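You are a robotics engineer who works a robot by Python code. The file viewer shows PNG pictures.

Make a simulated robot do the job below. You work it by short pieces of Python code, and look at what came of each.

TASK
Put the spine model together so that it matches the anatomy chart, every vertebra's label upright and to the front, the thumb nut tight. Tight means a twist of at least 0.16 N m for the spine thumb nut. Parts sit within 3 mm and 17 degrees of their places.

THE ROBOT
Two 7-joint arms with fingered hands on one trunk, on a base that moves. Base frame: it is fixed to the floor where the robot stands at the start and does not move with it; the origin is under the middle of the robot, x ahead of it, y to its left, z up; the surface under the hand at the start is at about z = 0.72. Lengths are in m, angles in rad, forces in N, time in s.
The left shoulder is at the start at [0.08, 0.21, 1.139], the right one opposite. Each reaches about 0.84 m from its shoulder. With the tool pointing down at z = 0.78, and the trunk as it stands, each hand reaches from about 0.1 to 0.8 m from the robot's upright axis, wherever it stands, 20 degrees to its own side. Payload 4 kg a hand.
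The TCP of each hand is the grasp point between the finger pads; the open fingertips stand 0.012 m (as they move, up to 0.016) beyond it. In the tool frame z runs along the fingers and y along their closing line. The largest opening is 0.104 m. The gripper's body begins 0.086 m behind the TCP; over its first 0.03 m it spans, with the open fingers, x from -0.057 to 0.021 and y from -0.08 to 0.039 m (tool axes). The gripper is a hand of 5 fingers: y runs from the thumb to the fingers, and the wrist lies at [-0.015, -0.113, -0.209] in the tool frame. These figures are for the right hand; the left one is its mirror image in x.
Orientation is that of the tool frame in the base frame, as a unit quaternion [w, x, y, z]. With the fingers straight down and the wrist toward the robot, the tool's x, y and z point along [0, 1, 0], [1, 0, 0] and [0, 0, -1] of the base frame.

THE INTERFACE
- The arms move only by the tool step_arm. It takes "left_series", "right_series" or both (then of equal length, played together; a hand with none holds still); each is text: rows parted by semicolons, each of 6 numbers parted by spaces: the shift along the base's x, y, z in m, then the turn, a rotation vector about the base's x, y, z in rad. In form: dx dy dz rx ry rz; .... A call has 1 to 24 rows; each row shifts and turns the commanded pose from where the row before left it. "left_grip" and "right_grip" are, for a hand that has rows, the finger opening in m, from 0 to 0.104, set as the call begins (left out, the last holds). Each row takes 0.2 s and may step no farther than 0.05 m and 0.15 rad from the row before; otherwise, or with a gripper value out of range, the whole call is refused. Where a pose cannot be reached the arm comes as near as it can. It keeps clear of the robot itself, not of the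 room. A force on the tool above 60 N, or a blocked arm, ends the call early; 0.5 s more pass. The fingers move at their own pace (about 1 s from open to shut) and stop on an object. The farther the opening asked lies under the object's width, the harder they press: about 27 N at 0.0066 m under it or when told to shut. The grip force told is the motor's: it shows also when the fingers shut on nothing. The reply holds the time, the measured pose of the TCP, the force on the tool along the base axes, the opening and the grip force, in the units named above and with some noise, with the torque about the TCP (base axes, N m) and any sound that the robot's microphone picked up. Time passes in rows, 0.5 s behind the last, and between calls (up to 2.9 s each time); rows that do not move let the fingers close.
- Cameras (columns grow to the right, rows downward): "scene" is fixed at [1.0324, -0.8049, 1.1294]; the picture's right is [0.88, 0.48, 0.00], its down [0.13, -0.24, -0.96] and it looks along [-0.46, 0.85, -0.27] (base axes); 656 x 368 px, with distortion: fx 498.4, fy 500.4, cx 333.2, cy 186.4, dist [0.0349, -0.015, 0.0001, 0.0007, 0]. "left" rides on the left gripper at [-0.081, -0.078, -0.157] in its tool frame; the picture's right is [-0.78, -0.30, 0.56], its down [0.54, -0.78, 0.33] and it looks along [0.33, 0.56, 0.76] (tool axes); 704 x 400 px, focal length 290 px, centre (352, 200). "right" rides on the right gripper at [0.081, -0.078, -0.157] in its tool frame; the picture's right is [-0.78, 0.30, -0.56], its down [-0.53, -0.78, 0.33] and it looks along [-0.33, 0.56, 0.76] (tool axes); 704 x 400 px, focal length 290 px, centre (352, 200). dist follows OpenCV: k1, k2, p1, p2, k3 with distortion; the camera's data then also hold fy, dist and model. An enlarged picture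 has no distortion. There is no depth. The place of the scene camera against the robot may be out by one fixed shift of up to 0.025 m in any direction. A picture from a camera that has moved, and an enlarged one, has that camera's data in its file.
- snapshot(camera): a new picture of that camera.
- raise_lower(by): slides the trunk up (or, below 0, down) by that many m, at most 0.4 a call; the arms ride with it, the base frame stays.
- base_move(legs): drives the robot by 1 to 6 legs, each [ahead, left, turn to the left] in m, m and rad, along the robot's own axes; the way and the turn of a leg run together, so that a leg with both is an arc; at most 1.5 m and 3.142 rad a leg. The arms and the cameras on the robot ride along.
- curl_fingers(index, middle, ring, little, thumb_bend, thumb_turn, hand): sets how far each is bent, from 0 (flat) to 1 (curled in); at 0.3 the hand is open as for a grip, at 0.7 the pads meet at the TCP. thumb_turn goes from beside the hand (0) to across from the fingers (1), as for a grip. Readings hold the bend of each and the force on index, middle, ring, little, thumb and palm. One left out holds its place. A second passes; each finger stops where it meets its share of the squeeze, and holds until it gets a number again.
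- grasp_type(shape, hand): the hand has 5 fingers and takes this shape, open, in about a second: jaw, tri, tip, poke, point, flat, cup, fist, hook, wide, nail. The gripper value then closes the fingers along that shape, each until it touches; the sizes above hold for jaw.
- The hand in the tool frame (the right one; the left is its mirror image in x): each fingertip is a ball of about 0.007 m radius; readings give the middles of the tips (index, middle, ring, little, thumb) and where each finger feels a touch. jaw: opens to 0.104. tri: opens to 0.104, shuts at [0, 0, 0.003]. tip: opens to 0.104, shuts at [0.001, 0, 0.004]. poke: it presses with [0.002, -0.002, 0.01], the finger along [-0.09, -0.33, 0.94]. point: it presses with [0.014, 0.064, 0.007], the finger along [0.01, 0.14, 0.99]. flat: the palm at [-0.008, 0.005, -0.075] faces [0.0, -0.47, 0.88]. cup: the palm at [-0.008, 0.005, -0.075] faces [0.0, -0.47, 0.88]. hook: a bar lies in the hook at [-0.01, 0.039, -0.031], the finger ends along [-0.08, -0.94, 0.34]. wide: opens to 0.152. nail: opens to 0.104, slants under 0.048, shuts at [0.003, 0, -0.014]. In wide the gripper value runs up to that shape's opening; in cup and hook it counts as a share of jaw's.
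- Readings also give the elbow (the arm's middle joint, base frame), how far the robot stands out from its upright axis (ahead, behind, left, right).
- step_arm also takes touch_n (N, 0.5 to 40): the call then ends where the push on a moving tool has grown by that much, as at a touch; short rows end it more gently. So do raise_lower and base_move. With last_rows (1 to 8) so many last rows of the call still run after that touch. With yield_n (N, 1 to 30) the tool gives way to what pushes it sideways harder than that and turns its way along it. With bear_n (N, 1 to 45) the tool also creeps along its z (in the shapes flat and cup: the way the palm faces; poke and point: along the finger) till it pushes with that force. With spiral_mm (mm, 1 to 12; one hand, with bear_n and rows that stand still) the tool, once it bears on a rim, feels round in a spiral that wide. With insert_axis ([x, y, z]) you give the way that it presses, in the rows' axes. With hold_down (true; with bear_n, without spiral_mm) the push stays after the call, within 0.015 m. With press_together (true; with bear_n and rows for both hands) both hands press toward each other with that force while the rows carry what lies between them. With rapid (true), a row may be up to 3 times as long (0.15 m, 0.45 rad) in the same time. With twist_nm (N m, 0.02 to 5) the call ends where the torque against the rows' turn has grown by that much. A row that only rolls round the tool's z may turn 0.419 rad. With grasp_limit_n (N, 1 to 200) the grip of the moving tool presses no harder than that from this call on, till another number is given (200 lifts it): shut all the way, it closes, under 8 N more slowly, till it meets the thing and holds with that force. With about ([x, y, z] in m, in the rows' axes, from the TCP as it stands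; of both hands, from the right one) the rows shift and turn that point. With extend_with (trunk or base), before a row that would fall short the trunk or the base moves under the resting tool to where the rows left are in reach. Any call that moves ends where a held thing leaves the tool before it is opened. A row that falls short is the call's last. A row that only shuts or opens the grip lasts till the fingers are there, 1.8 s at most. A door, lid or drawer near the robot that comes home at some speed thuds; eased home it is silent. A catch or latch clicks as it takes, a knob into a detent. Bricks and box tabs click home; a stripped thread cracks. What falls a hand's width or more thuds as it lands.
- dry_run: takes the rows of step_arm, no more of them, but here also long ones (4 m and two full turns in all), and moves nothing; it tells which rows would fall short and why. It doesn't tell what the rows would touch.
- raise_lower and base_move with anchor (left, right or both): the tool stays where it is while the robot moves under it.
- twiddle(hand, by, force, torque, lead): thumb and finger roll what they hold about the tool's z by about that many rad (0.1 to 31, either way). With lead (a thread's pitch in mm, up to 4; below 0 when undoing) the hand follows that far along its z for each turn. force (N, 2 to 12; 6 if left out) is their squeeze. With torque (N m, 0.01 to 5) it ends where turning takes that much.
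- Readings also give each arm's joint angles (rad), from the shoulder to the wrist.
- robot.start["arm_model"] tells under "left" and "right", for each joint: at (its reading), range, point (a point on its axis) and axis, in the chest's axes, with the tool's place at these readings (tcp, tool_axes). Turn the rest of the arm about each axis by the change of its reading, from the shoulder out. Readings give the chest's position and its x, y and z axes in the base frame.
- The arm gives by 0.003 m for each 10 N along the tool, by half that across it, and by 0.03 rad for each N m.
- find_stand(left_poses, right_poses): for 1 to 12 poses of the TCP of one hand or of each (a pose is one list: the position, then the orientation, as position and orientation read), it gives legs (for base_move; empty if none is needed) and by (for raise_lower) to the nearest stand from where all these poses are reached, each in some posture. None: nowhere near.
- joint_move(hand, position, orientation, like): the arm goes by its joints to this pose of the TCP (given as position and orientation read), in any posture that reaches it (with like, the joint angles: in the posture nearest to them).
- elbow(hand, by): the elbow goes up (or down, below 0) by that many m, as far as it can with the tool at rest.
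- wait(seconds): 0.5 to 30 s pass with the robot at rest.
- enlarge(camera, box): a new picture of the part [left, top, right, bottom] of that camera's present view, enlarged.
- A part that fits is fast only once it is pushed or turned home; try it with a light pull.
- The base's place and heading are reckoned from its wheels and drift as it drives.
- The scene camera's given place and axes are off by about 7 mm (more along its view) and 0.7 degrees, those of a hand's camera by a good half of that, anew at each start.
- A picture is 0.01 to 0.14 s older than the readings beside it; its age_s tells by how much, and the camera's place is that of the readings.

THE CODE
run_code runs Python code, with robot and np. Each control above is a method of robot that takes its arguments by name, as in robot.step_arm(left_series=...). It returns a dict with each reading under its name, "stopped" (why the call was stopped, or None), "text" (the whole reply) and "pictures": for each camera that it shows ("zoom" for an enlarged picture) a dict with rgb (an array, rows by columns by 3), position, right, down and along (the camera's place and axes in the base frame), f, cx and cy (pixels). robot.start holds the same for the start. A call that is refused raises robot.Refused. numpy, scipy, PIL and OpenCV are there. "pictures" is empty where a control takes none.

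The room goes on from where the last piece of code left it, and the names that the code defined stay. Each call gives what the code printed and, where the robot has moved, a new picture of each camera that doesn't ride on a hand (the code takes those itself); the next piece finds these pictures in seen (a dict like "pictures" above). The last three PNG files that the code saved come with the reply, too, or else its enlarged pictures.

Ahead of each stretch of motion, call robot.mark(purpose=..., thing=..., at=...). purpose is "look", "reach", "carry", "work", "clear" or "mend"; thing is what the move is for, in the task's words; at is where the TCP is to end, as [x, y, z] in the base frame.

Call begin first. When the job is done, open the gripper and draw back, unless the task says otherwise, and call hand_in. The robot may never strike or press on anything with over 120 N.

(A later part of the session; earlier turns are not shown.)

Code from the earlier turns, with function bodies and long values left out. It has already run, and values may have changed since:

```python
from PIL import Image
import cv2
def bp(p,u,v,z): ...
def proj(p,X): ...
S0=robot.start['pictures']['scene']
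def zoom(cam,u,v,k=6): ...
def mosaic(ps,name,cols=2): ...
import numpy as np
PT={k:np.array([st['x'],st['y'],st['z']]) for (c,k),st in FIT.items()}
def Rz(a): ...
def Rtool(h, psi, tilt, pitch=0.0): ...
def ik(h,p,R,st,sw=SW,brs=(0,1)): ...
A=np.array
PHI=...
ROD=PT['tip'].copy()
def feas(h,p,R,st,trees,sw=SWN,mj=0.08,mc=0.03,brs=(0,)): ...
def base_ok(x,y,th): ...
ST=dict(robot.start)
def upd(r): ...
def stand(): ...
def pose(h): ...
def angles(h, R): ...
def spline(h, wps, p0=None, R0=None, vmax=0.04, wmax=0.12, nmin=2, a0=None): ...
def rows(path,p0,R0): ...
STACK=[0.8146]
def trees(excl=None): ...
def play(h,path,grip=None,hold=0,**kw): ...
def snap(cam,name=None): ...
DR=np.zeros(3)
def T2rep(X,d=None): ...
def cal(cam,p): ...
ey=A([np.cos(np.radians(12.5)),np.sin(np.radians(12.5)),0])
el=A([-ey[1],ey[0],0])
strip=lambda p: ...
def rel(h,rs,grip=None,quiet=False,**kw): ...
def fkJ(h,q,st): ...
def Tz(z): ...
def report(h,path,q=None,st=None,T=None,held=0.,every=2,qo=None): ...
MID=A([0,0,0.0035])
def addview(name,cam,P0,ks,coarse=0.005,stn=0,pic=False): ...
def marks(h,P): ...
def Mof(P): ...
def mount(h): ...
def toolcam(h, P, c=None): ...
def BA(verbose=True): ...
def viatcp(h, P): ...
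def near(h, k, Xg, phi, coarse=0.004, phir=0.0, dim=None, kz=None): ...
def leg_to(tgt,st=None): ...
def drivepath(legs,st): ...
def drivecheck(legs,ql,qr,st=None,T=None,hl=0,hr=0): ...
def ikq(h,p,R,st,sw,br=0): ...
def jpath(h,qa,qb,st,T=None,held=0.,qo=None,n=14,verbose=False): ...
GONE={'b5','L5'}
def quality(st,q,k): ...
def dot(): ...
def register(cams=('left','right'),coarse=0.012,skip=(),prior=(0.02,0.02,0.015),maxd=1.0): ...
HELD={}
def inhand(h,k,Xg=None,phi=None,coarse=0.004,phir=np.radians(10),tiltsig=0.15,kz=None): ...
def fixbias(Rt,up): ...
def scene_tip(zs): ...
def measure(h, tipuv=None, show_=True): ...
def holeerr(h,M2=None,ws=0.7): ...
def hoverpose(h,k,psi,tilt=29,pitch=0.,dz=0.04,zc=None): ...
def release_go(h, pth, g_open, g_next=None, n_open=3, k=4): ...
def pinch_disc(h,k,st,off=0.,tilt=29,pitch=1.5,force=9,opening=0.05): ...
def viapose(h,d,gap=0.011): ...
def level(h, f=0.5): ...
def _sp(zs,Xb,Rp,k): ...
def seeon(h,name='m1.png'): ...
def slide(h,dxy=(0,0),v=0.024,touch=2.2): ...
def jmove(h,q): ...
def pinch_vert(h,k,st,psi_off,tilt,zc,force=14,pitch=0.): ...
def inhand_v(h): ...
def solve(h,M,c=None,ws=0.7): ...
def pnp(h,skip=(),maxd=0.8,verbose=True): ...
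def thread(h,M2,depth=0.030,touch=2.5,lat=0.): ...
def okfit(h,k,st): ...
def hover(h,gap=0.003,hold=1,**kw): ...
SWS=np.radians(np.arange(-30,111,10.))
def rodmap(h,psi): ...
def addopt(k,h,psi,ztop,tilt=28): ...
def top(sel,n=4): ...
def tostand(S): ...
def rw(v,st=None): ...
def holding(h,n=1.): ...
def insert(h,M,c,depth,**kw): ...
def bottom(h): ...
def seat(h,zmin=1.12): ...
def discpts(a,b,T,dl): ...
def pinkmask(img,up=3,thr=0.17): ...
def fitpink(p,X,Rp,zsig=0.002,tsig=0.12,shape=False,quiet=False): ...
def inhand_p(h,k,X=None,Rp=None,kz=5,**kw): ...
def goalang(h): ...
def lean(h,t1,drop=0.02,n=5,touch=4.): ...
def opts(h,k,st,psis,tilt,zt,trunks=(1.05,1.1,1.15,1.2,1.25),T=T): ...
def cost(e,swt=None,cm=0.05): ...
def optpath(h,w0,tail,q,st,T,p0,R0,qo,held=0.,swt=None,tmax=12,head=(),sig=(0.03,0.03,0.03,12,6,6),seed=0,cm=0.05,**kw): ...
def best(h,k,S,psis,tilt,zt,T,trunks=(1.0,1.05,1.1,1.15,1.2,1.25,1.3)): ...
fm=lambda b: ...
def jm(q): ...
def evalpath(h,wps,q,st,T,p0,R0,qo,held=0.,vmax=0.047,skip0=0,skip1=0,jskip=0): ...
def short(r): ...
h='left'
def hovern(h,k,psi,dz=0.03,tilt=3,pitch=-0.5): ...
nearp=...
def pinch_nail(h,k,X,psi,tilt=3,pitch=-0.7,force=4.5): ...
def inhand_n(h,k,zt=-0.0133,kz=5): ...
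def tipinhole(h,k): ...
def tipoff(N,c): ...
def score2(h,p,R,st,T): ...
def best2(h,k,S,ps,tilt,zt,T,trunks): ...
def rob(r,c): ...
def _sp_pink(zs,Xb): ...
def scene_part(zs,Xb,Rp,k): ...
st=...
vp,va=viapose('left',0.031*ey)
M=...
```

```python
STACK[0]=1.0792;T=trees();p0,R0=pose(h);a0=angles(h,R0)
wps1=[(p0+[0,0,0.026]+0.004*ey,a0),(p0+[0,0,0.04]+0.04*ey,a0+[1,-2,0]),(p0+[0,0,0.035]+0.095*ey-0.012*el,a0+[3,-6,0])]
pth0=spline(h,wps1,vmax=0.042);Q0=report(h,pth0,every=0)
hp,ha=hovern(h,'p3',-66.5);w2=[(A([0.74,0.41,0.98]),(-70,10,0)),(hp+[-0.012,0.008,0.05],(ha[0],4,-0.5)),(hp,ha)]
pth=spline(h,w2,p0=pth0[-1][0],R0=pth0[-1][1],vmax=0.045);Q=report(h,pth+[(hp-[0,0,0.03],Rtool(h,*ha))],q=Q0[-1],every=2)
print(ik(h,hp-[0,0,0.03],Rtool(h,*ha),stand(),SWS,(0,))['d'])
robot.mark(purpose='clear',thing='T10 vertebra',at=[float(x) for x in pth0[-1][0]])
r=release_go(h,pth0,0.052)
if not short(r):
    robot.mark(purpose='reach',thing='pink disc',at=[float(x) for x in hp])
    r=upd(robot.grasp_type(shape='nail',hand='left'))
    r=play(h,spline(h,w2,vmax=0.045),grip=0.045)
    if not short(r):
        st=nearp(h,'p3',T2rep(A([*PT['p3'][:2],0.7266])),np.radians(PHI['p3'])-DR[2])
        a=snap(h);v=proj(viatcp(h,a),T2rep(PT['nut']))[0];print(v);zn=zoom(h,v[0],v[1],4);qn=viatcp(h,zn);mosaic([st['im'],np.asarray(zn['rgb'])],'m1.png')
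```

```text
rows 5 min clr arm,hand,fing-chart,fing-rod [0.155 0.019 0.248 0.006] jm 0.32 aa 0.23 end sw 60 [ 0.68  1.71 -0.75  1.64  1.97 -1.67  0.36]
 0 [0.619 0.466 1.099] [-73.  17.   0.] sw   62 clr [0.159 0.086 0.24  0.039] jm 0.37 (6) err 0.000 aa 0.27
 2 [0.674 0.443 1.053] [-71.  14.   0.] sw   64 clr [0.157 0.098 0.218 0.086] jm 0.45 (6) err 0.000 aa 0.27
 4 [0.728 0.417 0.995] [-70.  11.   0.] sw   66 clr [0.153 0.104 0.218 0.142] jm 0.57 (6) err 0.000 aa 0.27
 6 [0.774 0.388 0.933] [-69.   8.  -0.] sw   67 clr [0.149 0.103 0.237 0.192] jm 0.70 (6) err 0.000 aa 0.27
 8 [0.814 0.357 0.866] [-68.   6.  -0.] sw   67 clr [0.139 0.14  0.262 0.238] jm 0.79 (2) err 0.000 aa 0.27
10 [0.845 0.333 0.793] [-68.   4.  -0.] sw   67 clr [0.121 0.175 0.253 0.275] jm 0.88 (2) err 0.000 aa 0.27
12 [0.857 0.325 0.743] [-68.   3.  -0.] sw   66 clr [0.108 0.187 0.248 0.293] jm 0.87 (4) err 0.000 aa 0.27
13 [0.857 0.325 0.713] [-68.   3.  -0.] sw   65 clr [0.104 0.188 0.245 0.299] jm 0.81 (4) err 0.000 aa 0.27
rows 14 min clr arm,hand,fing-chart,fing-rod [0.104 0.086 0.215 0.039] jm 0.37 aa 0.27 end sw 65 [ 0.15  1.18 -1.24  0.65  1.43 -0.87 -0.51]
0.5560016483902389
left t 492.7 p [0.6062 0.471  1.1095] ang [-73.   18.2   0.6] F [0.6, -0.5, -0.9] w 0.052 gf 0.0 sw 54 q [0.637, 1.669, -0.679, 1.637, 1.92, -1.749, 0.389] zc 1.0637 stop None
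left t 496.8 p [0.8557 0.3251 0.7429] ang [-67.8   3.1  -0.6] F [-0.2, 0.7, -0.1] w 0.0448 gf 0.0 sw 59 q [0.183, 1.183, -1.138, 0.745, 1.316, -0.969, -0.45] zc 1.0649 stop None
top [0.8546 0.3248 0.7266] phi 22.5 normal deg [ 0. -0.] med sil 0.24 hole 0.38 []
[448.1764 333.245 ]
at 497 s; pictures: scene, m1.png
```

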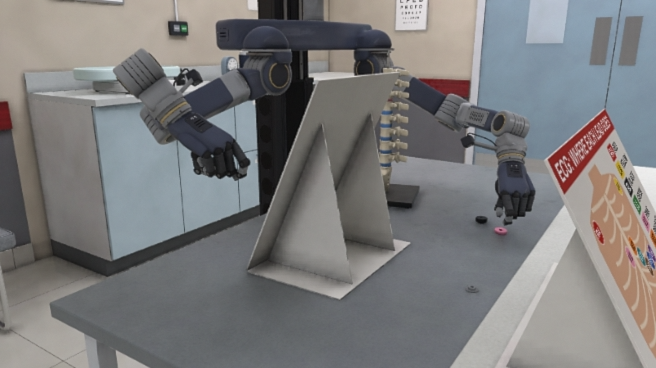

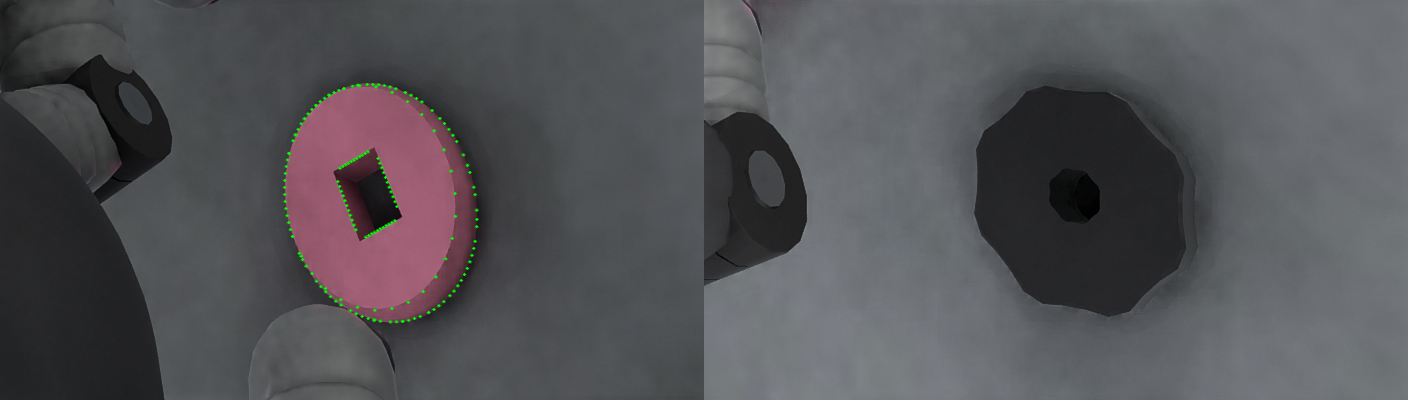

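```python
NUTPIC=(zn,qn)
ok=pinch_nail(h,'p3',st['X'],np.degrees(st['phi'])+90)
g1=inhand_p(h,'p3',st['X'],st['R'],zsig=0.0007);Image.fromarray(g1['im']).save('m1.png')
if ok and 0.027<ST['left_width']<0.034:
    GONE.add('p3');robot.mark(purpose='carry',thing='pink disc',at=[float(x) for x in T2rep(A([ROD[0],ROD[1],STACK[0]-0.005]))])
    r=rel(h,[[0,0,0.004],[0,0,0.008],[0,0,0.008]]);print(ST[h+'_finger forces'],ST.get(h+'_touch'))
    if not short(r) and holding(h):
        g1=inhand_n(h,'p3',-0.0127);level(h,0.5)
        vp,va=viapose(h,0.028*ey);print(vp,va);p0,R0=pose(h)
        wps=[(p0+[-0.02,0.012,0.08],(-68,3,-0.7)),(A([0.73,0.41,1.02]),(-73,3,-0.7)),(A([0.62,0.46,1.128]),(-77,3,-0.7)),(vp,va)]
        pth=spline(h,wps,vmax=0.045);Q=report(h,pth,held=0.02,every=0)
        r=play(h,pth,hold=1);print(ST[h+'_finger forces'],ST.get(h+'_touch'))
        if not short(r): g1=inhand_n(h,'p3',-0.0125);level(h,0.5);M=measure(h)
```

```text
left t 499.4 p [0.8578 0.3247 0.7139] ang [-67.5   2.7  -0.6] F [0.2, 0.0, 0.4] w 0.0448 gf 0.1 sw 58 q [0.155, 1.14, -1.127, 0.689, 1.306, -0.915, -0.496] zc 1.0649 stop stopped in row 9 (left hand): the force on the tool changed by as much as was asked; the commanded pose now lies on the row's line, as far along as the tool got
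tips over table 8.6 mm off [-1.9 -0.3]
[0.3, 0.1, 0.0, 0.1, 3.2, 0.0] [None, None, None, None, [0.0036, -0.0244, -0.0069]]
left t 501.8 p [0.8565 0.3252 0.7126] ang [-67.5   2.6  -0.7] F [0.3, 1.3, 4.1] w 0.0301 gf 4.2 sw 58 q [0.157, 1.136, -1.126, 0.691, 1.304, -0.913, -0.496] zc 1.065 stop None
[6.1, 0.1, 0.0, 0.0, 7.6, 0.1] [[-0.0042, 0.0164, -0.0128], None, None, None, [-0.0007, -0.0195, -0.0126]] [[-0.003, 0.0214, -0.0136], [-0.0021, -0.0232, -0.0157]]
top [0.8543 0.3256 0.7262] phi 22.4 normal deg [-0.  0.] med sil 0.58 hole 0.58 []
in tool [-0.0025 -0.0011 -0.0135]
left t 502.8 p [0.8567 0.3249 0.7313] ang [-67.5   2.6  -0.7] F [0.1, -0.2, 0.1] w 0.0292 gf 2.6 sw 58 q [0.171, 1.161, -1.121, 0.728, 1.293, -0.948, -0.463] zc 1.0649 stop None
[3.5, 0.1, 0.0, 0.1, 3.4, 0.1] [[-0.0039, 0.0166, -0.0137], None, None, None, [-0.0033, -0.0174, -0.0126]]
top [0.854  0.3254 0.7441] phi 22.5 normal deg [0.7 2.2] med sil 0.68 hole 0.72 []
in tool [-0.0029 -0.0013 -0.0127]
[0.5423 0.469  1.1301] [-78.7494   1.8206   0.246 ]
rows 15 min clr arm,hand,fing-chart,fing-rod [0.109 0.06  0.203 0.015] jm 0.25 aa 0.27 end sw 70 [ 0.63  1.92 -0.65  1.79  1.97 -1.71  0.45]
left t 506.5 p [0.5433 0.4694 1.1309] ang [-78.9   1.8   0.5] F [-0.1, 0.0, 0.8] w 0.0293 gf 2.9 sw 63 q [0.56, 1.862, -0.588, 1.787, 1.913, -1.805, 0.476] zc 1.0636 stop None
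[3.9, 0.1, 0.0, 0.1, 3.8, 0.1] [[-0.0034, 0.016, -0.013], None, None, None, [-0.0031, -0.0174, -0.0144]]
top [0.5415 0.4694 1.1435] phi 10.8 normal deg [ 0.2 -1.5] med sil 0.38 hole 0.94 []
in tool [-0.0022 -0.0004 -0.0125]
scene: bottom over tip 13.8 mm, right of tip 29.56 mm, slope -1.52 deg, tip moved -6.0 px | by hand: 11.7, 29.20
tip predicted at [171. 126.] in the crop
at 506 s; pictures: scene, m1.png
```

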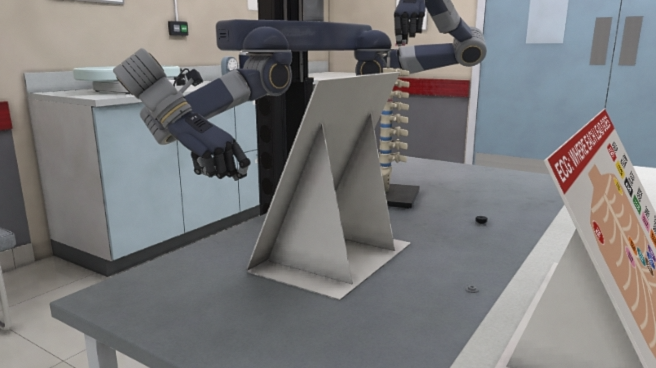

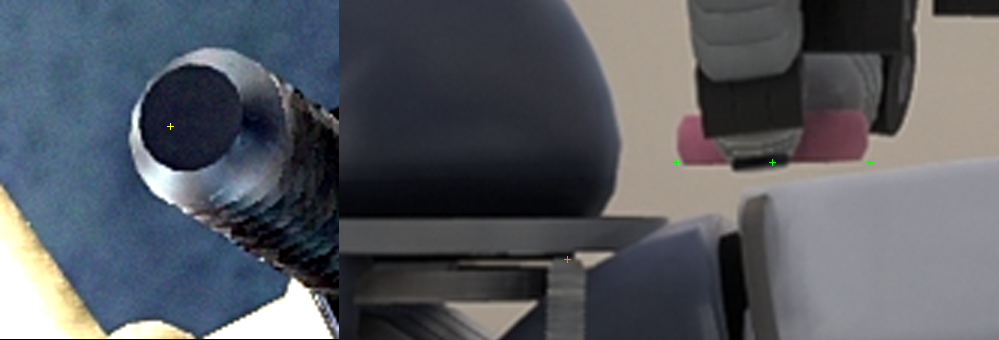

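```python
r=insert(h,M,(191,119),0.012);N=tipinhole(h,'p3')
```

```text
tip [0.5121 0.4634 1.1227] vs expected [-0.1 -0.8 -2.1] scene disagrees by 0.18 mm
turn deg [-1.3  1.1  0.4]
left t 507.7 p [0.514  0.4614 1.12  ] ang [-78.5   3.1  -0.6] F [0.8, 0.5, 0.8] w 0.0289 gf 3.2 sw 66 q [0.541, 1.862, -0.583, 1.881, 1.927, -1.761, 0.6] zc 1.0636 stop None
err mm [ 0.2 -1.8 -0.1] [3.7, 0.1, 0.0, 0.0, 3.4, 0.0]
scene: bottom over tip 1.5 mm, right of tip -0.57 mm, slope -2.76 deg, tip moved -6.0 px | by hand: 0.8, -0.72
tip predicted at [171. 126.] in the crop
correct mm [0.42 0.16]
left t 509.1 p [0.5126 0.4623 1.1063] ang [-78.5   3.1  -0.6] F [-0.9, 0.6, 1.1] w 0.0293 gf 3.2 sw 66 q [0.545, 1.829, -0.6, 1.923, 1.908, -1.744, 0.606] zc 1.0636 stop None
hole - tip mm [ -1.82   0.74 -10.78] [3.6, 0.1, 0.0, 0.1, 3.4, 0.1]
top [0.5106 0.4626 1.1188] phi 12.0 normal deg [0.9 0.6] med sil 0.43 hole 0.99 []
in tool [-0.0025 -0.0006 -0.0124]
scene: tip over bottom 10.9, disc right of tip -0.90, slope 0.0
centred tip at [221. 222.]
at 509 s; pictures: scene, m1.png, m2.png
```

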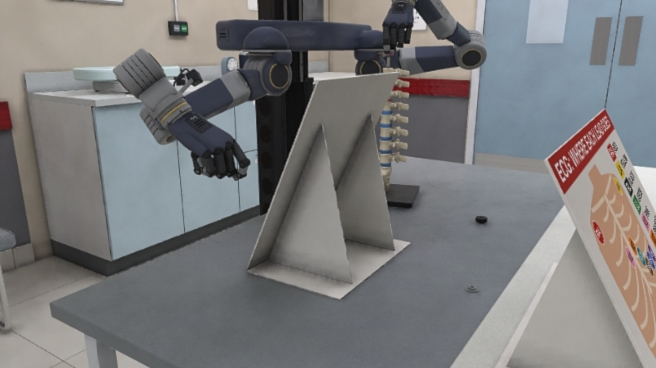

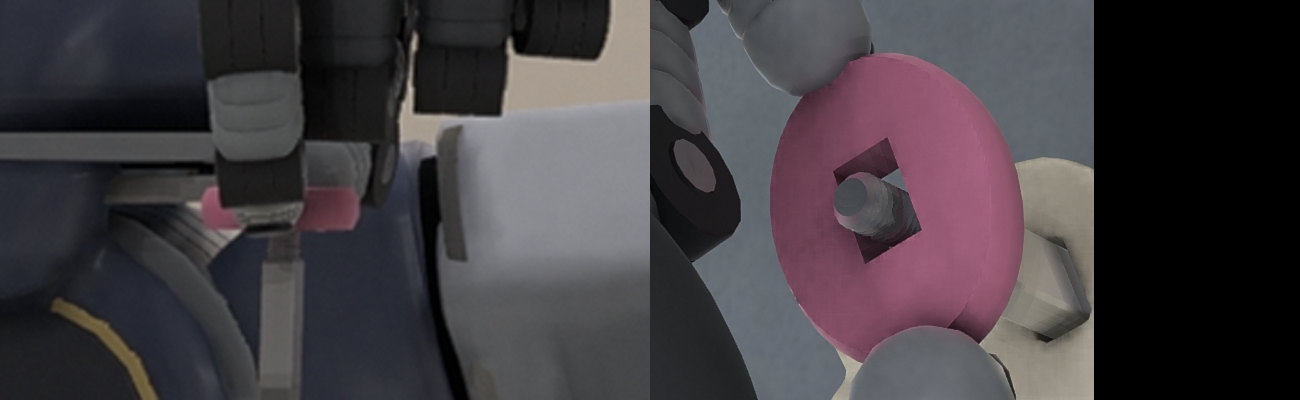

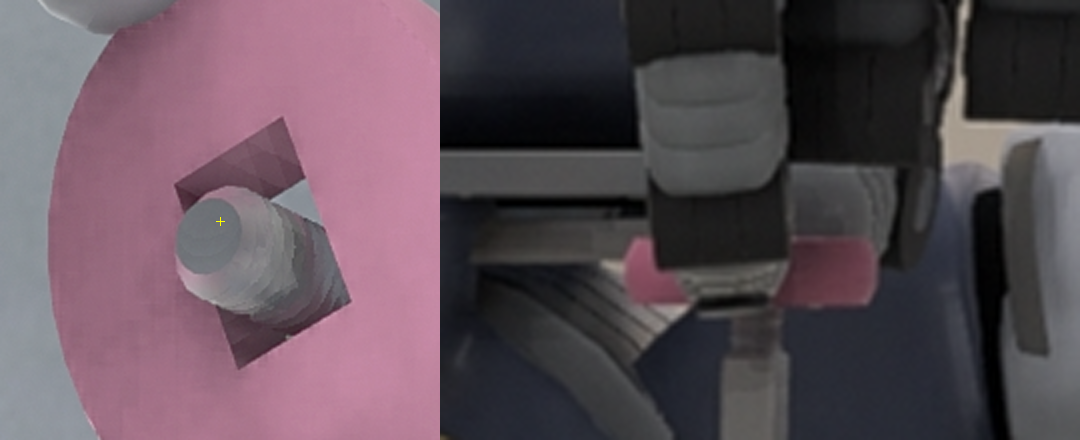

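```python
e=tipoff(N,(209,237));g=bottom(h)-STACK[0];print(g)
e=e*0.9
r=rel(h,[[e[0],e[1],-0.001],[0,0,-0.002]]+[[0,0,-0.0035]]*8+[[0,0,-0.002]]*4,touch_n=2.2);print(ST[h+'_finger forces'],bottom(h)-STACK[0])
a=snap(h);v=proj(viatcp(h,a),pose(h)[0]+[0,0,0.01])[0];u=proj(cal('scene',S0),[ROD[0],ROD[1],1.09])[0]
mosaic([np.asarray(zoom('scene',u[0],u[1],6)['rgb'])[:,180:500],np.asarray(zoom(h,v[0],v[1],3.5)['rgb'])],'m1.png')
```

```text
rod - hole mm: AP 0.89 lat 0.39; along scene right 0.94 (scene says 0.90)
0.03364807956472582
left t 512.3 p [0.5136 0.4623 1.0737] ang [-78.5   3.1  -0.6] F [0.6, 0.6, 2.4] w 0.0292 gf 3.0 sw 65 q [0.564, 1.752, -0.644, 2.011, 1.862, -1.709, 0.611] zc 1.0621 stop stopped in row 13 (left hand): the force on the tool changed by as much as was asked; the commanded pose now lies on the row's line, as far along as the tool got
[3.7, 0.0, 0.0, 0.0, 4.5, 0.0] 0.0010480795647258567
at 512 s; pictures: scene, m1.png
```

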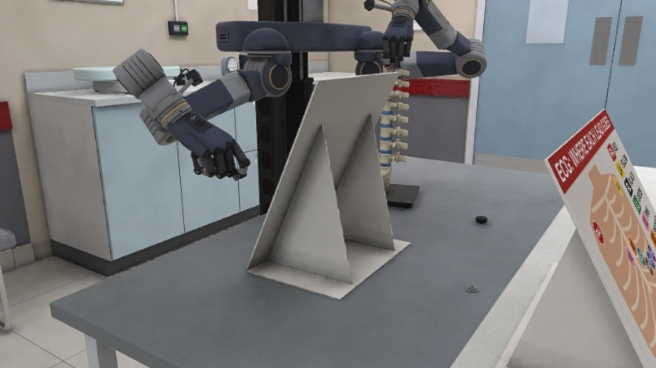

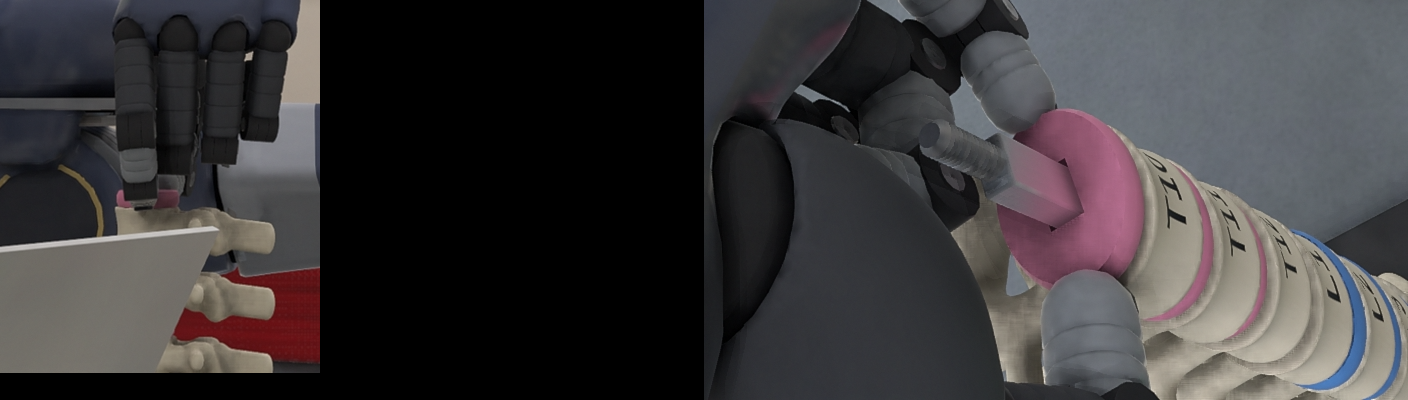

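```python
STACK[0]=1.0866;T=Tz(1.106)
for S in [(x,y,np.radians(t)) for y in (0.08,0.12,0.16) for x in (0.19,0.22,0.245) for t in (8,16,24)]:
    if not base_ok(*S): print(np.round(S,2),'no room');continue
    print(np.round(S,3),'colR',fm(best('right','collar',S,[20,40,60,80],0,0.714,T)),'T9R',fm(best('right','T9',S,[-107],27,0.736,T,(1.15,1.2,1.25,1.3,1.35))),'T9R15',fm(best('right','T9',S,[-107],12,0.736,T,(1.15,1.2,1.25,1.3,1.35))),'T9L',fm(best('left','T9',S,[73],12,0.736,T,(1.15,1.2,1.25,1.3,1.35))),'rodR',fm(best('right','rod',S,[102],12,1.13,T,(1.15,1.25,1.3,1.35,1.4))),'rodLup',fm(best('left','rod',S,[-77,-40,0,30],0,1.13,T,(1.15,1.25,1.3,1.35,1.4))))
```

```text
[0.19 0.08 0.14] colR 1.20/60/1.00 T9R 0.54/-107/1.20 T9R15 0.86/-107/1.25 T9L 0.27/73/1.15 rodR 1.20/102/1.30 rodLup 1.20/-77/1.30
[0.19  0.08  0.279] colR 1.20/40/1.00 T9R 0.63/-107/1.25 T9R15 1.17/-107/1.25 T9L 0.34/73/1.15 rodR 1.20/102/1.15 rodLup 1.20/-77/1.30
[0.19  0.08  0.419] colR 1.20/40/1.00 T9R 0.90/-107/1.25 T9R15 1.20/-107/1.25 T9L 0.39/73/1.15 rodR 1.20/102/1.25 rodLup 1.20/-77/1.30
[0.22 0.08 0.14] colR 1.20/40/1.00 T9R 0.55/-107/1.20 T9R15 0.95/-107/1.25 T9L 0.30/73/1.15 rodR 1.20/102/1.25 rodLup 0.95/-77/1.40
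[0.22  0.08  0.279] colR 1.20/40/1.00 T9R 0.60/-107/1.20 T9R15 1.20/-107/1.25 T9L 0.31/73/1.20 rodR 1.20/102/1.25 rodLup 1.20/-77/1.30
[0.22  0.08  0.419] colR 1.20/40/1.00 T9R 0.92/-107/1.25 T9R15 1.20/-107/1.25 T9L 0.35/73/1.15 rodR 1.20/102/1.25 rodLup 1.20/-77/1.30
[0.245 0.08  0.14 ] colR 1.20/20/1.00 T9R 0.56/-107/1.20 T9R15 1.00/-107/1.25 T9L 0.20/73/1.25 rodR 1.20/102/1.15 rodLup 0.67/-77/1.25
[0.245 0.08  0.279] colR 1.20/20/1.00 T9R 0.62/-107/1.20 T9R15 1.20/-107/1.25 T9L 0.35/73/1.15 rodR 1.20/102/1.25 rodLup 1.20/-77/1.30
[0.24 0.08 0.42] no room
[0.19 0.12 0.14] colR 0.96/60/1.00 T9R 0.88/-107/1.25 T9R15 1.19/-107/1.25 T9L 0.50/73/1.15 rodR 1.20/102/1.15 rodLup 1.20/-77/1.30
[0.19  0.12  0.279] colR 1.07/60/1.00 T9R 0.93/-107/1.25 T9R15 1.20/-107/1.25 T9L 0.56/73/1.15 rodR 1.20/102/1.25 rodLup 1.20/-77/1.30
[0.19  0.12  0.419] colR 1.04/40/1.00 T9R 1.13/-107/1.30 T9R15 1.20/-107/1.25 T9L 0.70/73/1.35 rodR 1.20/102/1.25 rodLup 1.20/-77/1.30
[0.22 0.12 0.14] colR 1.20/60/1.00 T9R 0.90/-107/1.25 T9R15 1.20/-107/1.25 T9L 0.49/73/1.35 rodR 1.20/102/1.25 rodLup 1.00/-77/1.40
[0.22  0.12  0.279] colR 1.20/60/1.00 T9R 0.96/-107/1.25 T9R15 1.20/-107/1.25 T9L 0.53/73/1.15 rodR 1.20/102/1.25 rodLup 1.20/-77/1.30
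[0.22  0.12  0.419] colR 1.16/60/1.05 T9R 1.06/-107/1.30 T9R15 1.20/-107/1.30 T9L 0.56/73/1.15 rodR 1.20/102/1.25 rodLup 1.20/-77/1.30
[0.245 0.12  0.14 ] colR 1.20/40/1.00 T9R 0.91/-107/1.25 T9R15 1.20/-107/1.25 T9L 0.60/73/1.35 rodR 1.20/102/1.25 rodLup 0.71/-77/1.25
[0.245 0.12  0.279] colR 1.20/40/1.05 T9R 0.99/-107/1.25 T9R15 1.20/-107/1.30 T9L 0.54/73/1.30 rodR 1.20/102/1.25 rodLup 1.20/-77/1.30
[0.24 0.12 0.42] no room
[0.19 0.16 0.14] colR 0.51/40/1.00 T9R 1.19/-107/1.30 T9R15 1.20/-107/1.25 T9L 0.61/73/1.25 rodR 1.20/102/1.25 rodLup 1.20/-77/1.25
[0.19  0.16  0.279] colR 0.64/60/1.00 T9R 1.20/-107/1.30 T9R15 1.20/-107/1.30 T9L 0.60/73/1.20 rodR 1.20/102/1.25 rodLup 1.20/-77/1.25
[0.19  0.16  0.419] colR 0.65/60/1.00 T9R 1.16/-107/1.30 T9R15 1.20/-107/1.30 T9L 0.87/73/1.35 rodR 1.20/102/1.25 rodLup 1.20/-77/1.25
[0.22 0.16 0.14] colR 0.88/60/1.00 T9R 1.20/-107/1.30 T9R15 1.20/-107/1.25 T9L 0.74/73/1.35 rodR 1.20/102/1.25 rodLup 1.14/-77/1.25
[0.22  0.16  0.279] colR 0.87/40/1.00 T9R 1.20/-107/1.30 T9R15 1.20/-107/1.30 T9L 0.65/73/1.25 rodR 1.20/102/1.25 rodLup 1.20/-77/1.25
[0.22  0.16  0.419] colR 0.79/60/1.05 T9R 1.20/-107/1.30 T9R15 1.20/-107/1.35 T9L 0.61/73/1.20 rodR 1.20/102/1.25 rodLup 1.20/-77/1.25
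[0.245 0.16  0.14 ] colR 1.03/40/1.00 T9R 1.18/-107/1.30 T9R15 1.20/-107/1.30 T9L 0.79/73/1.30 rodR 1.20/102/1.25 rodLup 0.90/-77/1.30
[0.245 0.16  0.279] colR 0.97/60/1.05 T9R 1.20/-107/1.30 T9R15 1.20/-107/1.30 T9L 0.77/73/1.30 rodR 1.20/102/1.25 rodLup 1.20/-77/1.25
[0.245 0.16  0.419] colR 0.91/60/1.05 T9R 1.20/-107/1.30 T9R15 1.20/-107/1.35 T9L 0.67/73/1.25 rodR 1.20/102/1.25 rodLup 1.20/-77/1.25
at 512 s; pictures: none, as the robot has not moved
```

```python
zn,qn=NUTPIC
u=proj(cal('scene',S0),PT['nut']-[0,0,0.007])[0];zs=zoom('scene',u[0],u[1],6);qs=cal('scene',zs)
s_=np.clip((np.asarray(zs['rgb'])[136:236,258:398]/255.)**0.6*330,0,255).astype(np.uint8)
n_=np.clip((np.asarray(zn['rgb'])[50:350,230:530]/255.)**0.6*400,0,255).astype(np.uint8)
Image.fromarray(np.hstack([cv2.resize(s_,None,fx=6,fy=6,interpolation=cv2.INTER_CUBIC),cv2.resize(n_,None,fx=2,fy=2,interpolation=cv2.INTER_CUBIC)])).save('m1.png')
for z in (0.7196,0.7246,0.7338): print(z,(proj(qs,[*PT['nut'][:2],z])[0]-[258,136])*6)
print('px/mm',np.linalg.norm(proj(qs,PT['nut']+0.001*qs['right'])[0]-proj(qs,PT['nut'])[0])*6)
L=[(341,86),(281,131),(270,212),(339,303),(408,316),(470,256),(478,180),(411,94)]
P_=A([bp(qn,*x,0.7338) for x in L]);c=bp(qn,371,196,0.7338);print(c,T2rep(PT['nut']),np.linalg.norm(P_-c,axis=1)*1e3,np.degrees(np.arctan2(*(P_-c)[:,1::-1].T)))
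```

```text
0.7196 [414.9262 400.3272]
0.7246 [420.7975 331.0146]
0.7338 [431.6345 203.0817]
px/mm 14.726658560155556
[0.8008 0.3719 0.7338] [0.8033 0.3725 0.7338] [13.9129 13.8196 13.8903 13.8398 13.9444 13.0431 13.6536 14.1673] [ -79.7705  -35.1061    9.5846   66.6931  102.3596  149.9702 -170.8615 -117.8629]
at 512 s; pictures: m1.png
```

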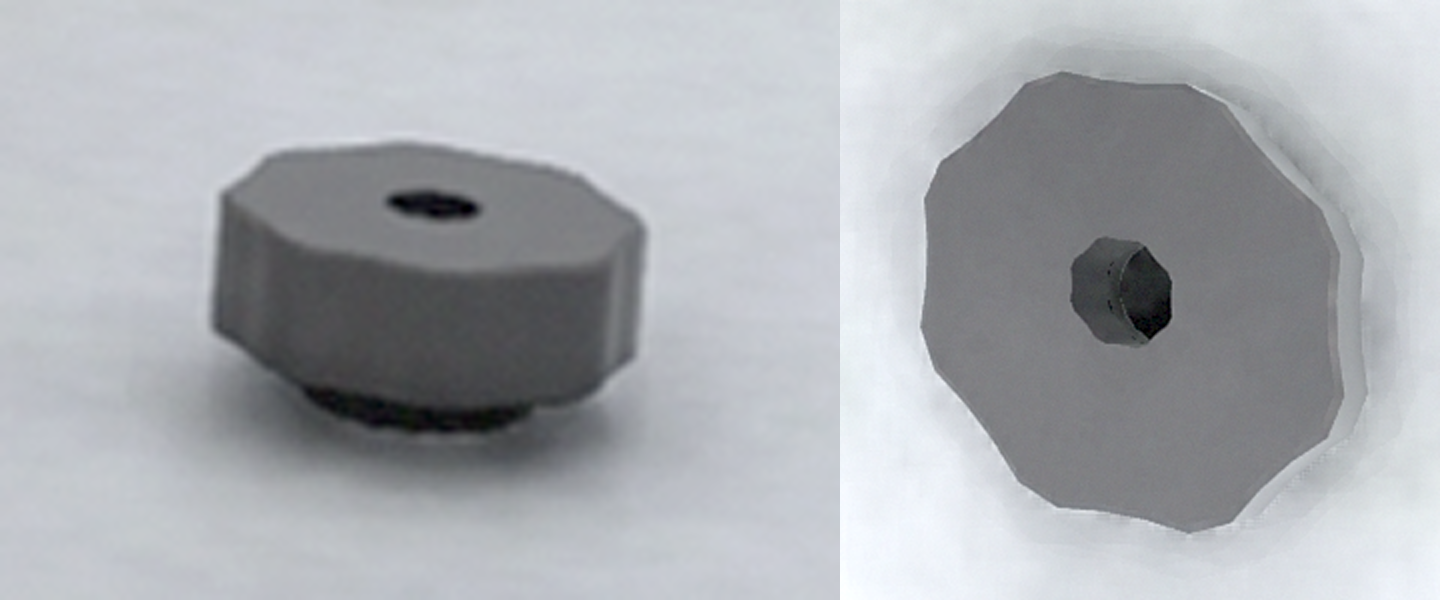

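```python
T=trees();p0,R0=pose(h);a0=angles(h,R0)
pth0=spline(h,[(p0+[0,0,0.010]+0.003*ey,a0),(p0+[0,0,0.03]+0.04*ey,a0),(p0+[0,0,0.03]+0.10*ey-0.012*el,a0+[4,0,0])],vmax=0.035);Q0=report(h,pth0,every=0)
NC=A([0.8015,0.372,0.7338]);Rn=Rtool(h,-57.5,0,0);hp=NC*[1,1,0]+[0,0,0.7196+0.010+0.035]-Rn@MID;ha=(-57.5,0,0)
w2=[(A([0.72,0.425,0.985]),(-66,1,0)),(hp+[-0.01,0.006,0.05],ha),(hp,ha)]
Q=report(h,spline(h,w2,p0=pth0[-1][0],R0=pth0[-1][1],vmax=0.045),q=Q0[-1],every=0)
robot.mark(purpose='clear',thing='pink disc',at=[float(x) for x in pth0[-1][0]])
r=release_go(h,pth0,0.045,n_open=2)
a=snap(h);v=proj(viatcp(h,a),T2rep(A([ROD[0],ROD[1],1.085])))[0];im1=np.asarray(zoom(h,v[0],v[1],3.5)['rgb'])
if not short(r):
    robot.mark(purpose='reach',thing='thumb nut',at=[float(x) for x in hp-[0,0,0.035]])
    r=upd(robot.grasp_type(shape='tip',hand='left'))
    r=play(h,spline(h,w2,vmax=0.045),grip=0.046)
    a=snap(h);v=proj(viatcp(h,a),NC)[0];zn=zoom(h,v[0],v[1],6);qn=viatcp(h,zn)
    mosaic([im1,np.clip((np.asarray(zn['rgb'])/255.)**0.6*330,0,255).astype(np.uint8)],'m1.png');print(proj(qn,NC))
```

```text
rows 5 min clr arm,hand,fing-chart,fing-rod [ 0.153  0.013  0.247 -0.001] jm 0.30 aa 0.24 end sw 66 [ 0.69  1.8  -0.75  1.71  1.86 -1.67  0.29]
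rows 11 min clr arm,hand,fing-chart,fing-rod [0.11  0.051 0.22  0.041] jm 0.37 aa 0.27 end sw 72 [ 0.46  1.24 -1.44  1.3   1.11 -0.96  0.17]
left t 514.9 p [0.6131 0.4727 1.1023] ang [-74.4   3.4  -0.7] F [-0.2, -0.1, 0.1] w 0.0451 gf 0.1 sw 60 q [0.658, 1.744, -0.698, 1.728, 1.815, -1.728, 0.302] zc 1.0642 stop None
left t 518.6 p [0.8008 0.3738 0.769 ] ang [-57.4  -0.1   0.1] F [0.9, 0.9, -0.2] w 0.0462 gf 0.1 sw 66 q [0.469, 1.162, -1.349, 1.319, 1.031, -1.025, 0.14] zc 1.0649 stop None
[[352.0552 200.1987]]
at 519 s; pictures: scene, m1.png
```

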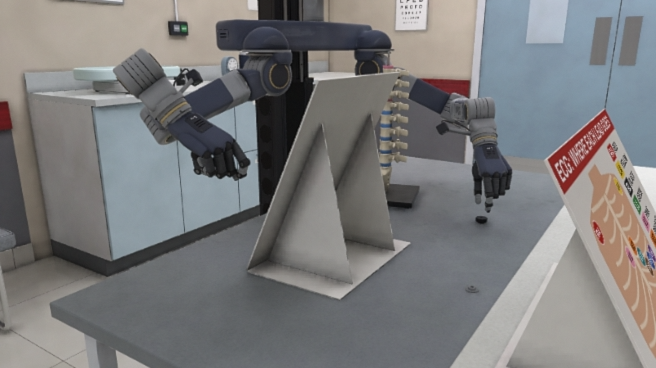

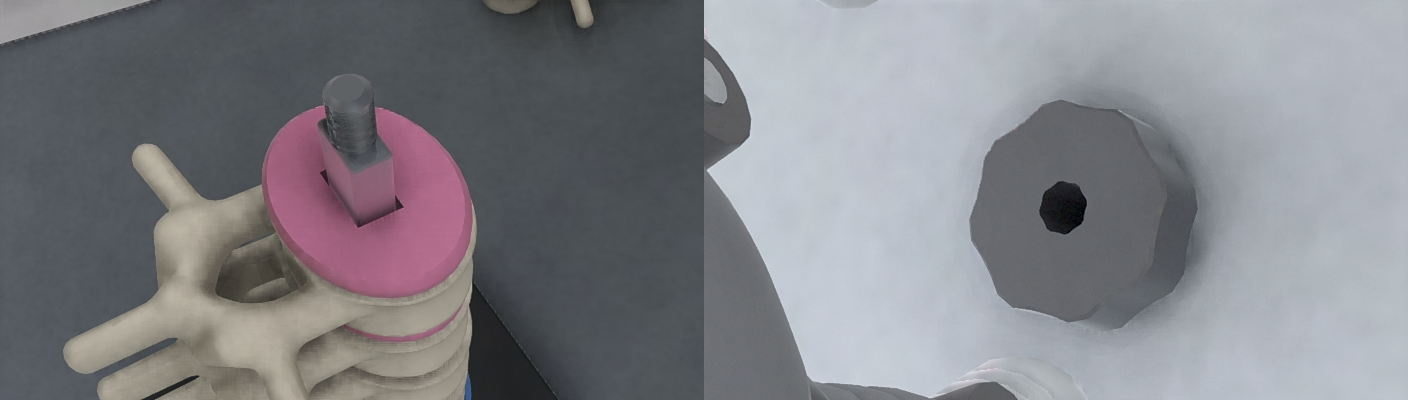

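```python
c=bp(qn,359,207.5,0.7338);print(c,[np.degrees(np.arctan2(*(bp(qn,*x,0.7338)-c)[1::-1])).round(0) for x in ((349,101),(284,148),(266,222),(304,302))])
p0,R0=pose(h);R=Rtool(h,-57.5,0,0);tg=c*[1,1,0]+[0,0,0.7196+0.0102]-R@A([0,-0.0007,0.0035])
r=rel(h,rows([(p0+(tg-p0)*[a,a,b],R) for a,b in ((.7,.25),(1,.6),(1,.87),(1,1))],p0,R0),quiet=True);p,_=pose(h);e=tg-p;print('err',e*1e3,ST[h+'_ft_force'])
e=e*(np.linalg.norm(e)>0.0018)
r=rel(h,[e]+[[0,0,0]]*5,grip=0.0,grasp_limit_n=9);print(ST[h+'_finger forces'],ST.get(h+'_touch'),ST[h+'_fingertips'][::4])
p,R=pose(h);a=snap(h);v=proj(viatcp(h,a),c)[0];zn=zoom(h,v[0],v[1],6);qn=viatcp(h,zn);u=proj(cal('scene',S0),PT['nut'])[0]
mosaic([np.clip((np.asarray(zn['rgb'])/255.)**0.6*330,0,255).astype(np.uint8),cv2.resize(np.asarray(zoom('scene',u[0],u[1],6)['rgb'])[106:266,218:438],None,fx=2.5,fy=2.5)],'m1.png')
```

```text
[0.8004 0.3728 0.7338] [np.float64(-75.0), np.float64(-29.0), np.float64(13.0), np.float64(64.0)]
err [-1.7447 -0.466  -0.1   ] [-0.4, -1.5, -0.4]
left t 521.4 p [0.8006 0.3718 0.7327] ang [-57.2  -0.2  -0.1] F [-0.7, -1.0, 0.2] w 0.0252 gf 8.9 sw 65 q [0.463, 1.094, -1.375, 1.279, 0.984, -0.96, 0.12] zc 1.0648 stop None
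[7.6, 0.0, 0.0, 0.1, 7.6, 0.0] [[-0.0014, 0.0132, 0.0044], None, None, None, [-0.0015, -0.0131, 0.0027]] [[-0.0008, 0.0181, 0.0041], [-0.0008, -0.0196, 0.0026]]
at 521 s; pictures: scene, m1.png
```

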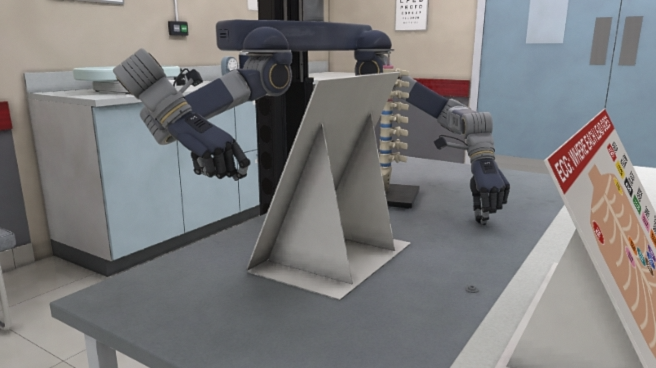

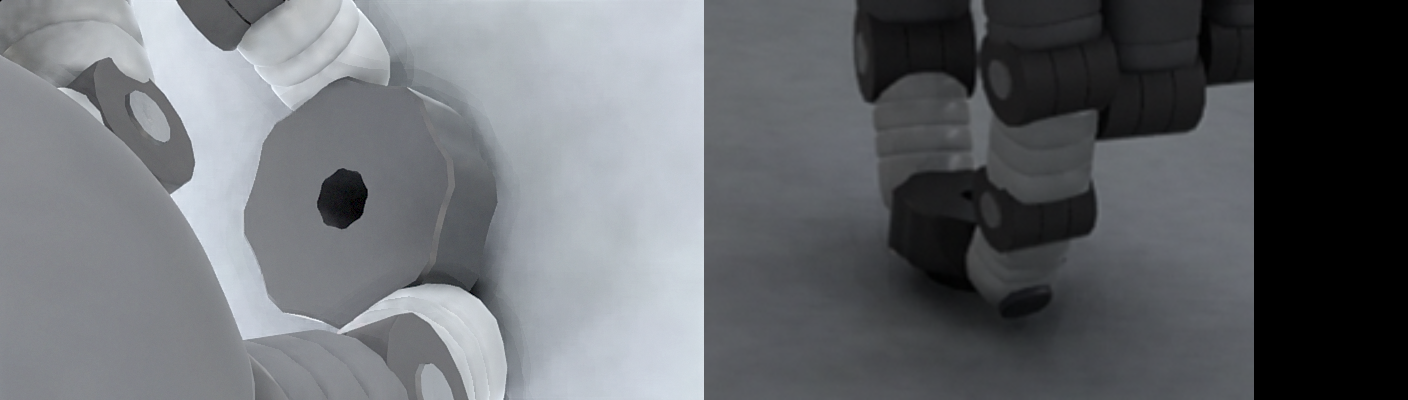

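```python
c=bp(qn,343,198,0.7338);HELD['left']=dict(k='nut',t=R.T@(c-p),R=R.T@Rz(0));print(HELD['left']['t']);GONE.add('nut')
s0=stand();p0,R0=pose(h);T=trees();F=(0.215,0.115,np.radians(16));qr=A(ST['right_joint angles'])
pth=spline(h,[(p0+[0,0.004,0.04],(-58,0,0)),(A([0.79,0.55,0.87]),(-66,0,0)),(A([0.77,0.78,0.90]),(-78,0,0))],vmax=0.045);Q=report(h,pth,held=0.02,every=2)
legs=tostand(F);print(legs)
for zt in (1.2,1.3): drivecheck(legs,Q[-1],qr,st=(*s0[:3],zt),hl=0.02)
sF=(*T2rep([*F[:2],0])[:2],F[2]-DR[2],1.28);print(fkJ('left',Q[-1],sF)[0],fkJ('right',qr,sF)[0],angles('right',fkJ('right',qr,sF)[1]))
for z in (1.15,1.2,1.25,1.3,1.35):
    print(z,feas('right',T2rep(A([*PT['T9'][:2],0.736])),Rtool('right',-108,14),(*sF[:3],z),T,mj=0.15))
```

```text
[ 0.0013 -0.0002 -0.0011]
 0 [0.801 0.373 0.751] [-58.  -0.  -0.] sw   65 clr [0.116 0.116 0.255 0.216] jm 1.01 (6) err 0.000 aa 0.27
 2 [0.799 0.409 0.814] [-60.  -0.  -0.] sw   65 clr [0.137 0.095 0.291 0.202] jm 0.88 (6) err 0.000 aa 0.27
 4 [0.794 0.483 0.85 ] [-63.  -0.  -0.] sw   63 clr [0.146 0.089 0.342 0.198] jm 0.77 (6) err 0.000 aa 0.27
 6 [0.789 0.564 0.873] [-67.  -0.  -0.] sw   61 clr [0.147 0.135 0.396 0.215] jm 0.66 (6) err 0.000 aa 0.27
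 8 [0.783 0.645 0.889] [-71.  -0.  -0.] sw   58 clr [0.147 0.203 0.46  0.247] jm 0.53 (6) err 0.000 aa 0.27
10 [0.775 0.728 0.898] [-75.  -0.  -0.] sw   56 clr [0.15  0.277 0.53  0.286] jm 0.38 (6) err 0.000 aa 0.27
12 [0.77 0.78 0.9 ] [-78.  -0.  -0.] sw   57 clr [0.161 0.314 0.576 0.319] jm 0.31 (6) err 0.000 aa 0.27
rows 13 min clr arm,hand,fing-chart,fing-rod [0.116 0.085 0.255 0.197] jm 0.31 aa 0.27 end sw 57 [ 1.38  1.31 -1.05  1.37  1.77 -1.7  -1.01]
[[0.0057349008119223, -0.4229440147622969, 0.5966990878141624]]
end [0.211 0.111 0.258 1.2  ] base ok True left [0.172 0.063 0.414 0.071] right [0.227 0.099 0.088 0.556]
end [0.211 0.111 0.258 1.3  ] base ok True left [0.221 0.116 0.426 0.089] right [0.267 0.136 0.111 0.557]
[0.5224 0.6277 1.1152] [ 0.7171 -0.3078  1.1089] [36.1114 14.9032 -0.1726]
1.15 [100, 110, 120]
1.2 [80, 90, 100, 110, 120]
1.25 [60, 70, 80, 90, 100, 110, 120]
1.3 [-10, 0, 10, 20, 30, 40, 50, 60, 70, 80, 90, 100, 110, 120]
1.35 []
at 521 s; pictures: none, as the robot has not moved
```

```python
qlp=Q[-1];res={}
for zt in (1.28,):
    sF=(*T2rep([*F[:2],0])[:2],F[2]-DR[2],zt);pr0,Rr0=fkJ('right',qr,sF)[:2]
    hp9,ha9=hoverpose('right','T9',-107,14,0,dz=0.038,zc=0.012)
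    e=optpath('right',[(A([0.68,-0.05,1.17]),(5,12,0)),(A([0.55,0.22,1.12]),(-45,12,0)),(A([0.43,0.25,0.93]),(-95,14,0))],[(hp9+[0,0,0.04],ha9),(hp9,ha9)],qr,sF,T,pr0,Rr0,qlp,tmax=25)
    Q9=report('right',e['pth'],q=qr,st=sF,qo=qlp,every=2);res[zt]=e
```

```text
it 164 cost 8.65 rows 30 clr [0.122 0.108 0.082 0.171] aa 0.08 jm -0.77 sw 147 err 0.000 jv 0.33
[[0.658, -0.02, 1.203, 5.704, 14.988, 8.952], [0.561, 0.228, 1.148, -52.893, 5.369, -3.916], [0.406, 0.202, 0.921, -108.041, 4.59, -1.12]]
 0 [ 0.714 -0.289  1.117] [35. 15.  1.] sw   54 clr [0.26  0.191 0.174 0.725] jm 0.30 (1) err 0.000 aa 0.27
 2 [ 0.701 -0.215  1.15 ] [29. 15.  4.] sw   56 clr [0.261 0.156 0.12  0.655] jm 0.28 (1) err 0.000 aa 0.27
 4 [ 0.685 -0.132  1.181] [20. 15.  7.] sw   60 clr [0.251 0.144 0.09  0.579] jm 0.35 (1) err 0.000 aa 0.27
 6 [ 0.665 -0.045  1.202] [10. 15.  9.] sw   69 clr [0.252 0.153 0.107 0.498] jm 0.41 (6) err 0.000 aa 0.27
 8 [0.642 0.039 1.201] [-4. 14.  8.] sw   85 clr [0.248 0.143 0.102 0.406] jm 0.40 (4) err 0.000 aa 0.27
10 [0.622 0.114 1.192] [-16.  12.   4.] sw  102 clr [0.244 0.135 0.092 0.324] jm 0.20 (2) err 0.000 aa 0.27
12 [0.603 0.173 1.18 ] [-29.   9.   0.] sw  110 clr [0.25  0.13  0.084 0.256] jm 0.10 (6) err 0.000 aa 0.18
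14 [0.583 0.215 1.164] [-42.   6.  -3.] sw  114 clr [0.256 0.126 0.082 0.205] jm -0.00 (6) err 0.000 aa 0.13
16 [0.557 0.228 1.145] [-55.   5.  -4.] sw  120 clr [0.261 0.124 0.09  0.18 ] jm -0.01 (6) err 0.000 aa 0.10
18 [0.527 0.225 1.117] [-68.   5.  -4.] sw  127 clr [0.234 0.127 0.107 0.172] jm -0.14 (7) err 0.000 aa 0.09
20 [0.494 0.218 1.08 ] [-81.   5.  -3.] sw  136 clr [0.207 0.142 0.126 0.173] jm -0.33 (7) err 0.000 aa 0.08
22 [0.458 0.211 1.031] [-95.   5.  -3.] sw  142 clr [0.18  0.139 0.144 0.187] jm -0.51 (7) err 0.000 aa 0.08
24 [0.418 0.203 0.956] [-106.    5.   -2.] sw  146 clr [0.153 0.117 0.145 0.21 ] jm -0.66 (7) err 0.000 aa 0.10
26 [0.395 0.219 0.872] [-108.    9.   -0.] sw  150 clr [0.124 0.108 0.136 0.205] jm -0.72 (7) err 0.000 aa 0.10
28 [0.388 0.238 0.793] [-108.   14.   -0.] sw  149 clr [0.123 0.113 0.115 0.183] jm -0.75 (7) err 0.000 aa 0.09
29 [0.388 0.238 0.773] [-108.   14.   -0.] sw  147 clr [0.124 0.112 0.107 0.183] jm -0.74 (7) err 0.000 aa 0.10
rows 30 min clr arm,hand,fing-chart,fing-rod [0.122 0.108 0.082 0.171] jm -0.76 aa 0.08 end sw 147 [-1.03  1.32 -2.66  0.84  2.51 -1.3   3.74]
at 521 s; pictures: none, as the robot has not moved
```

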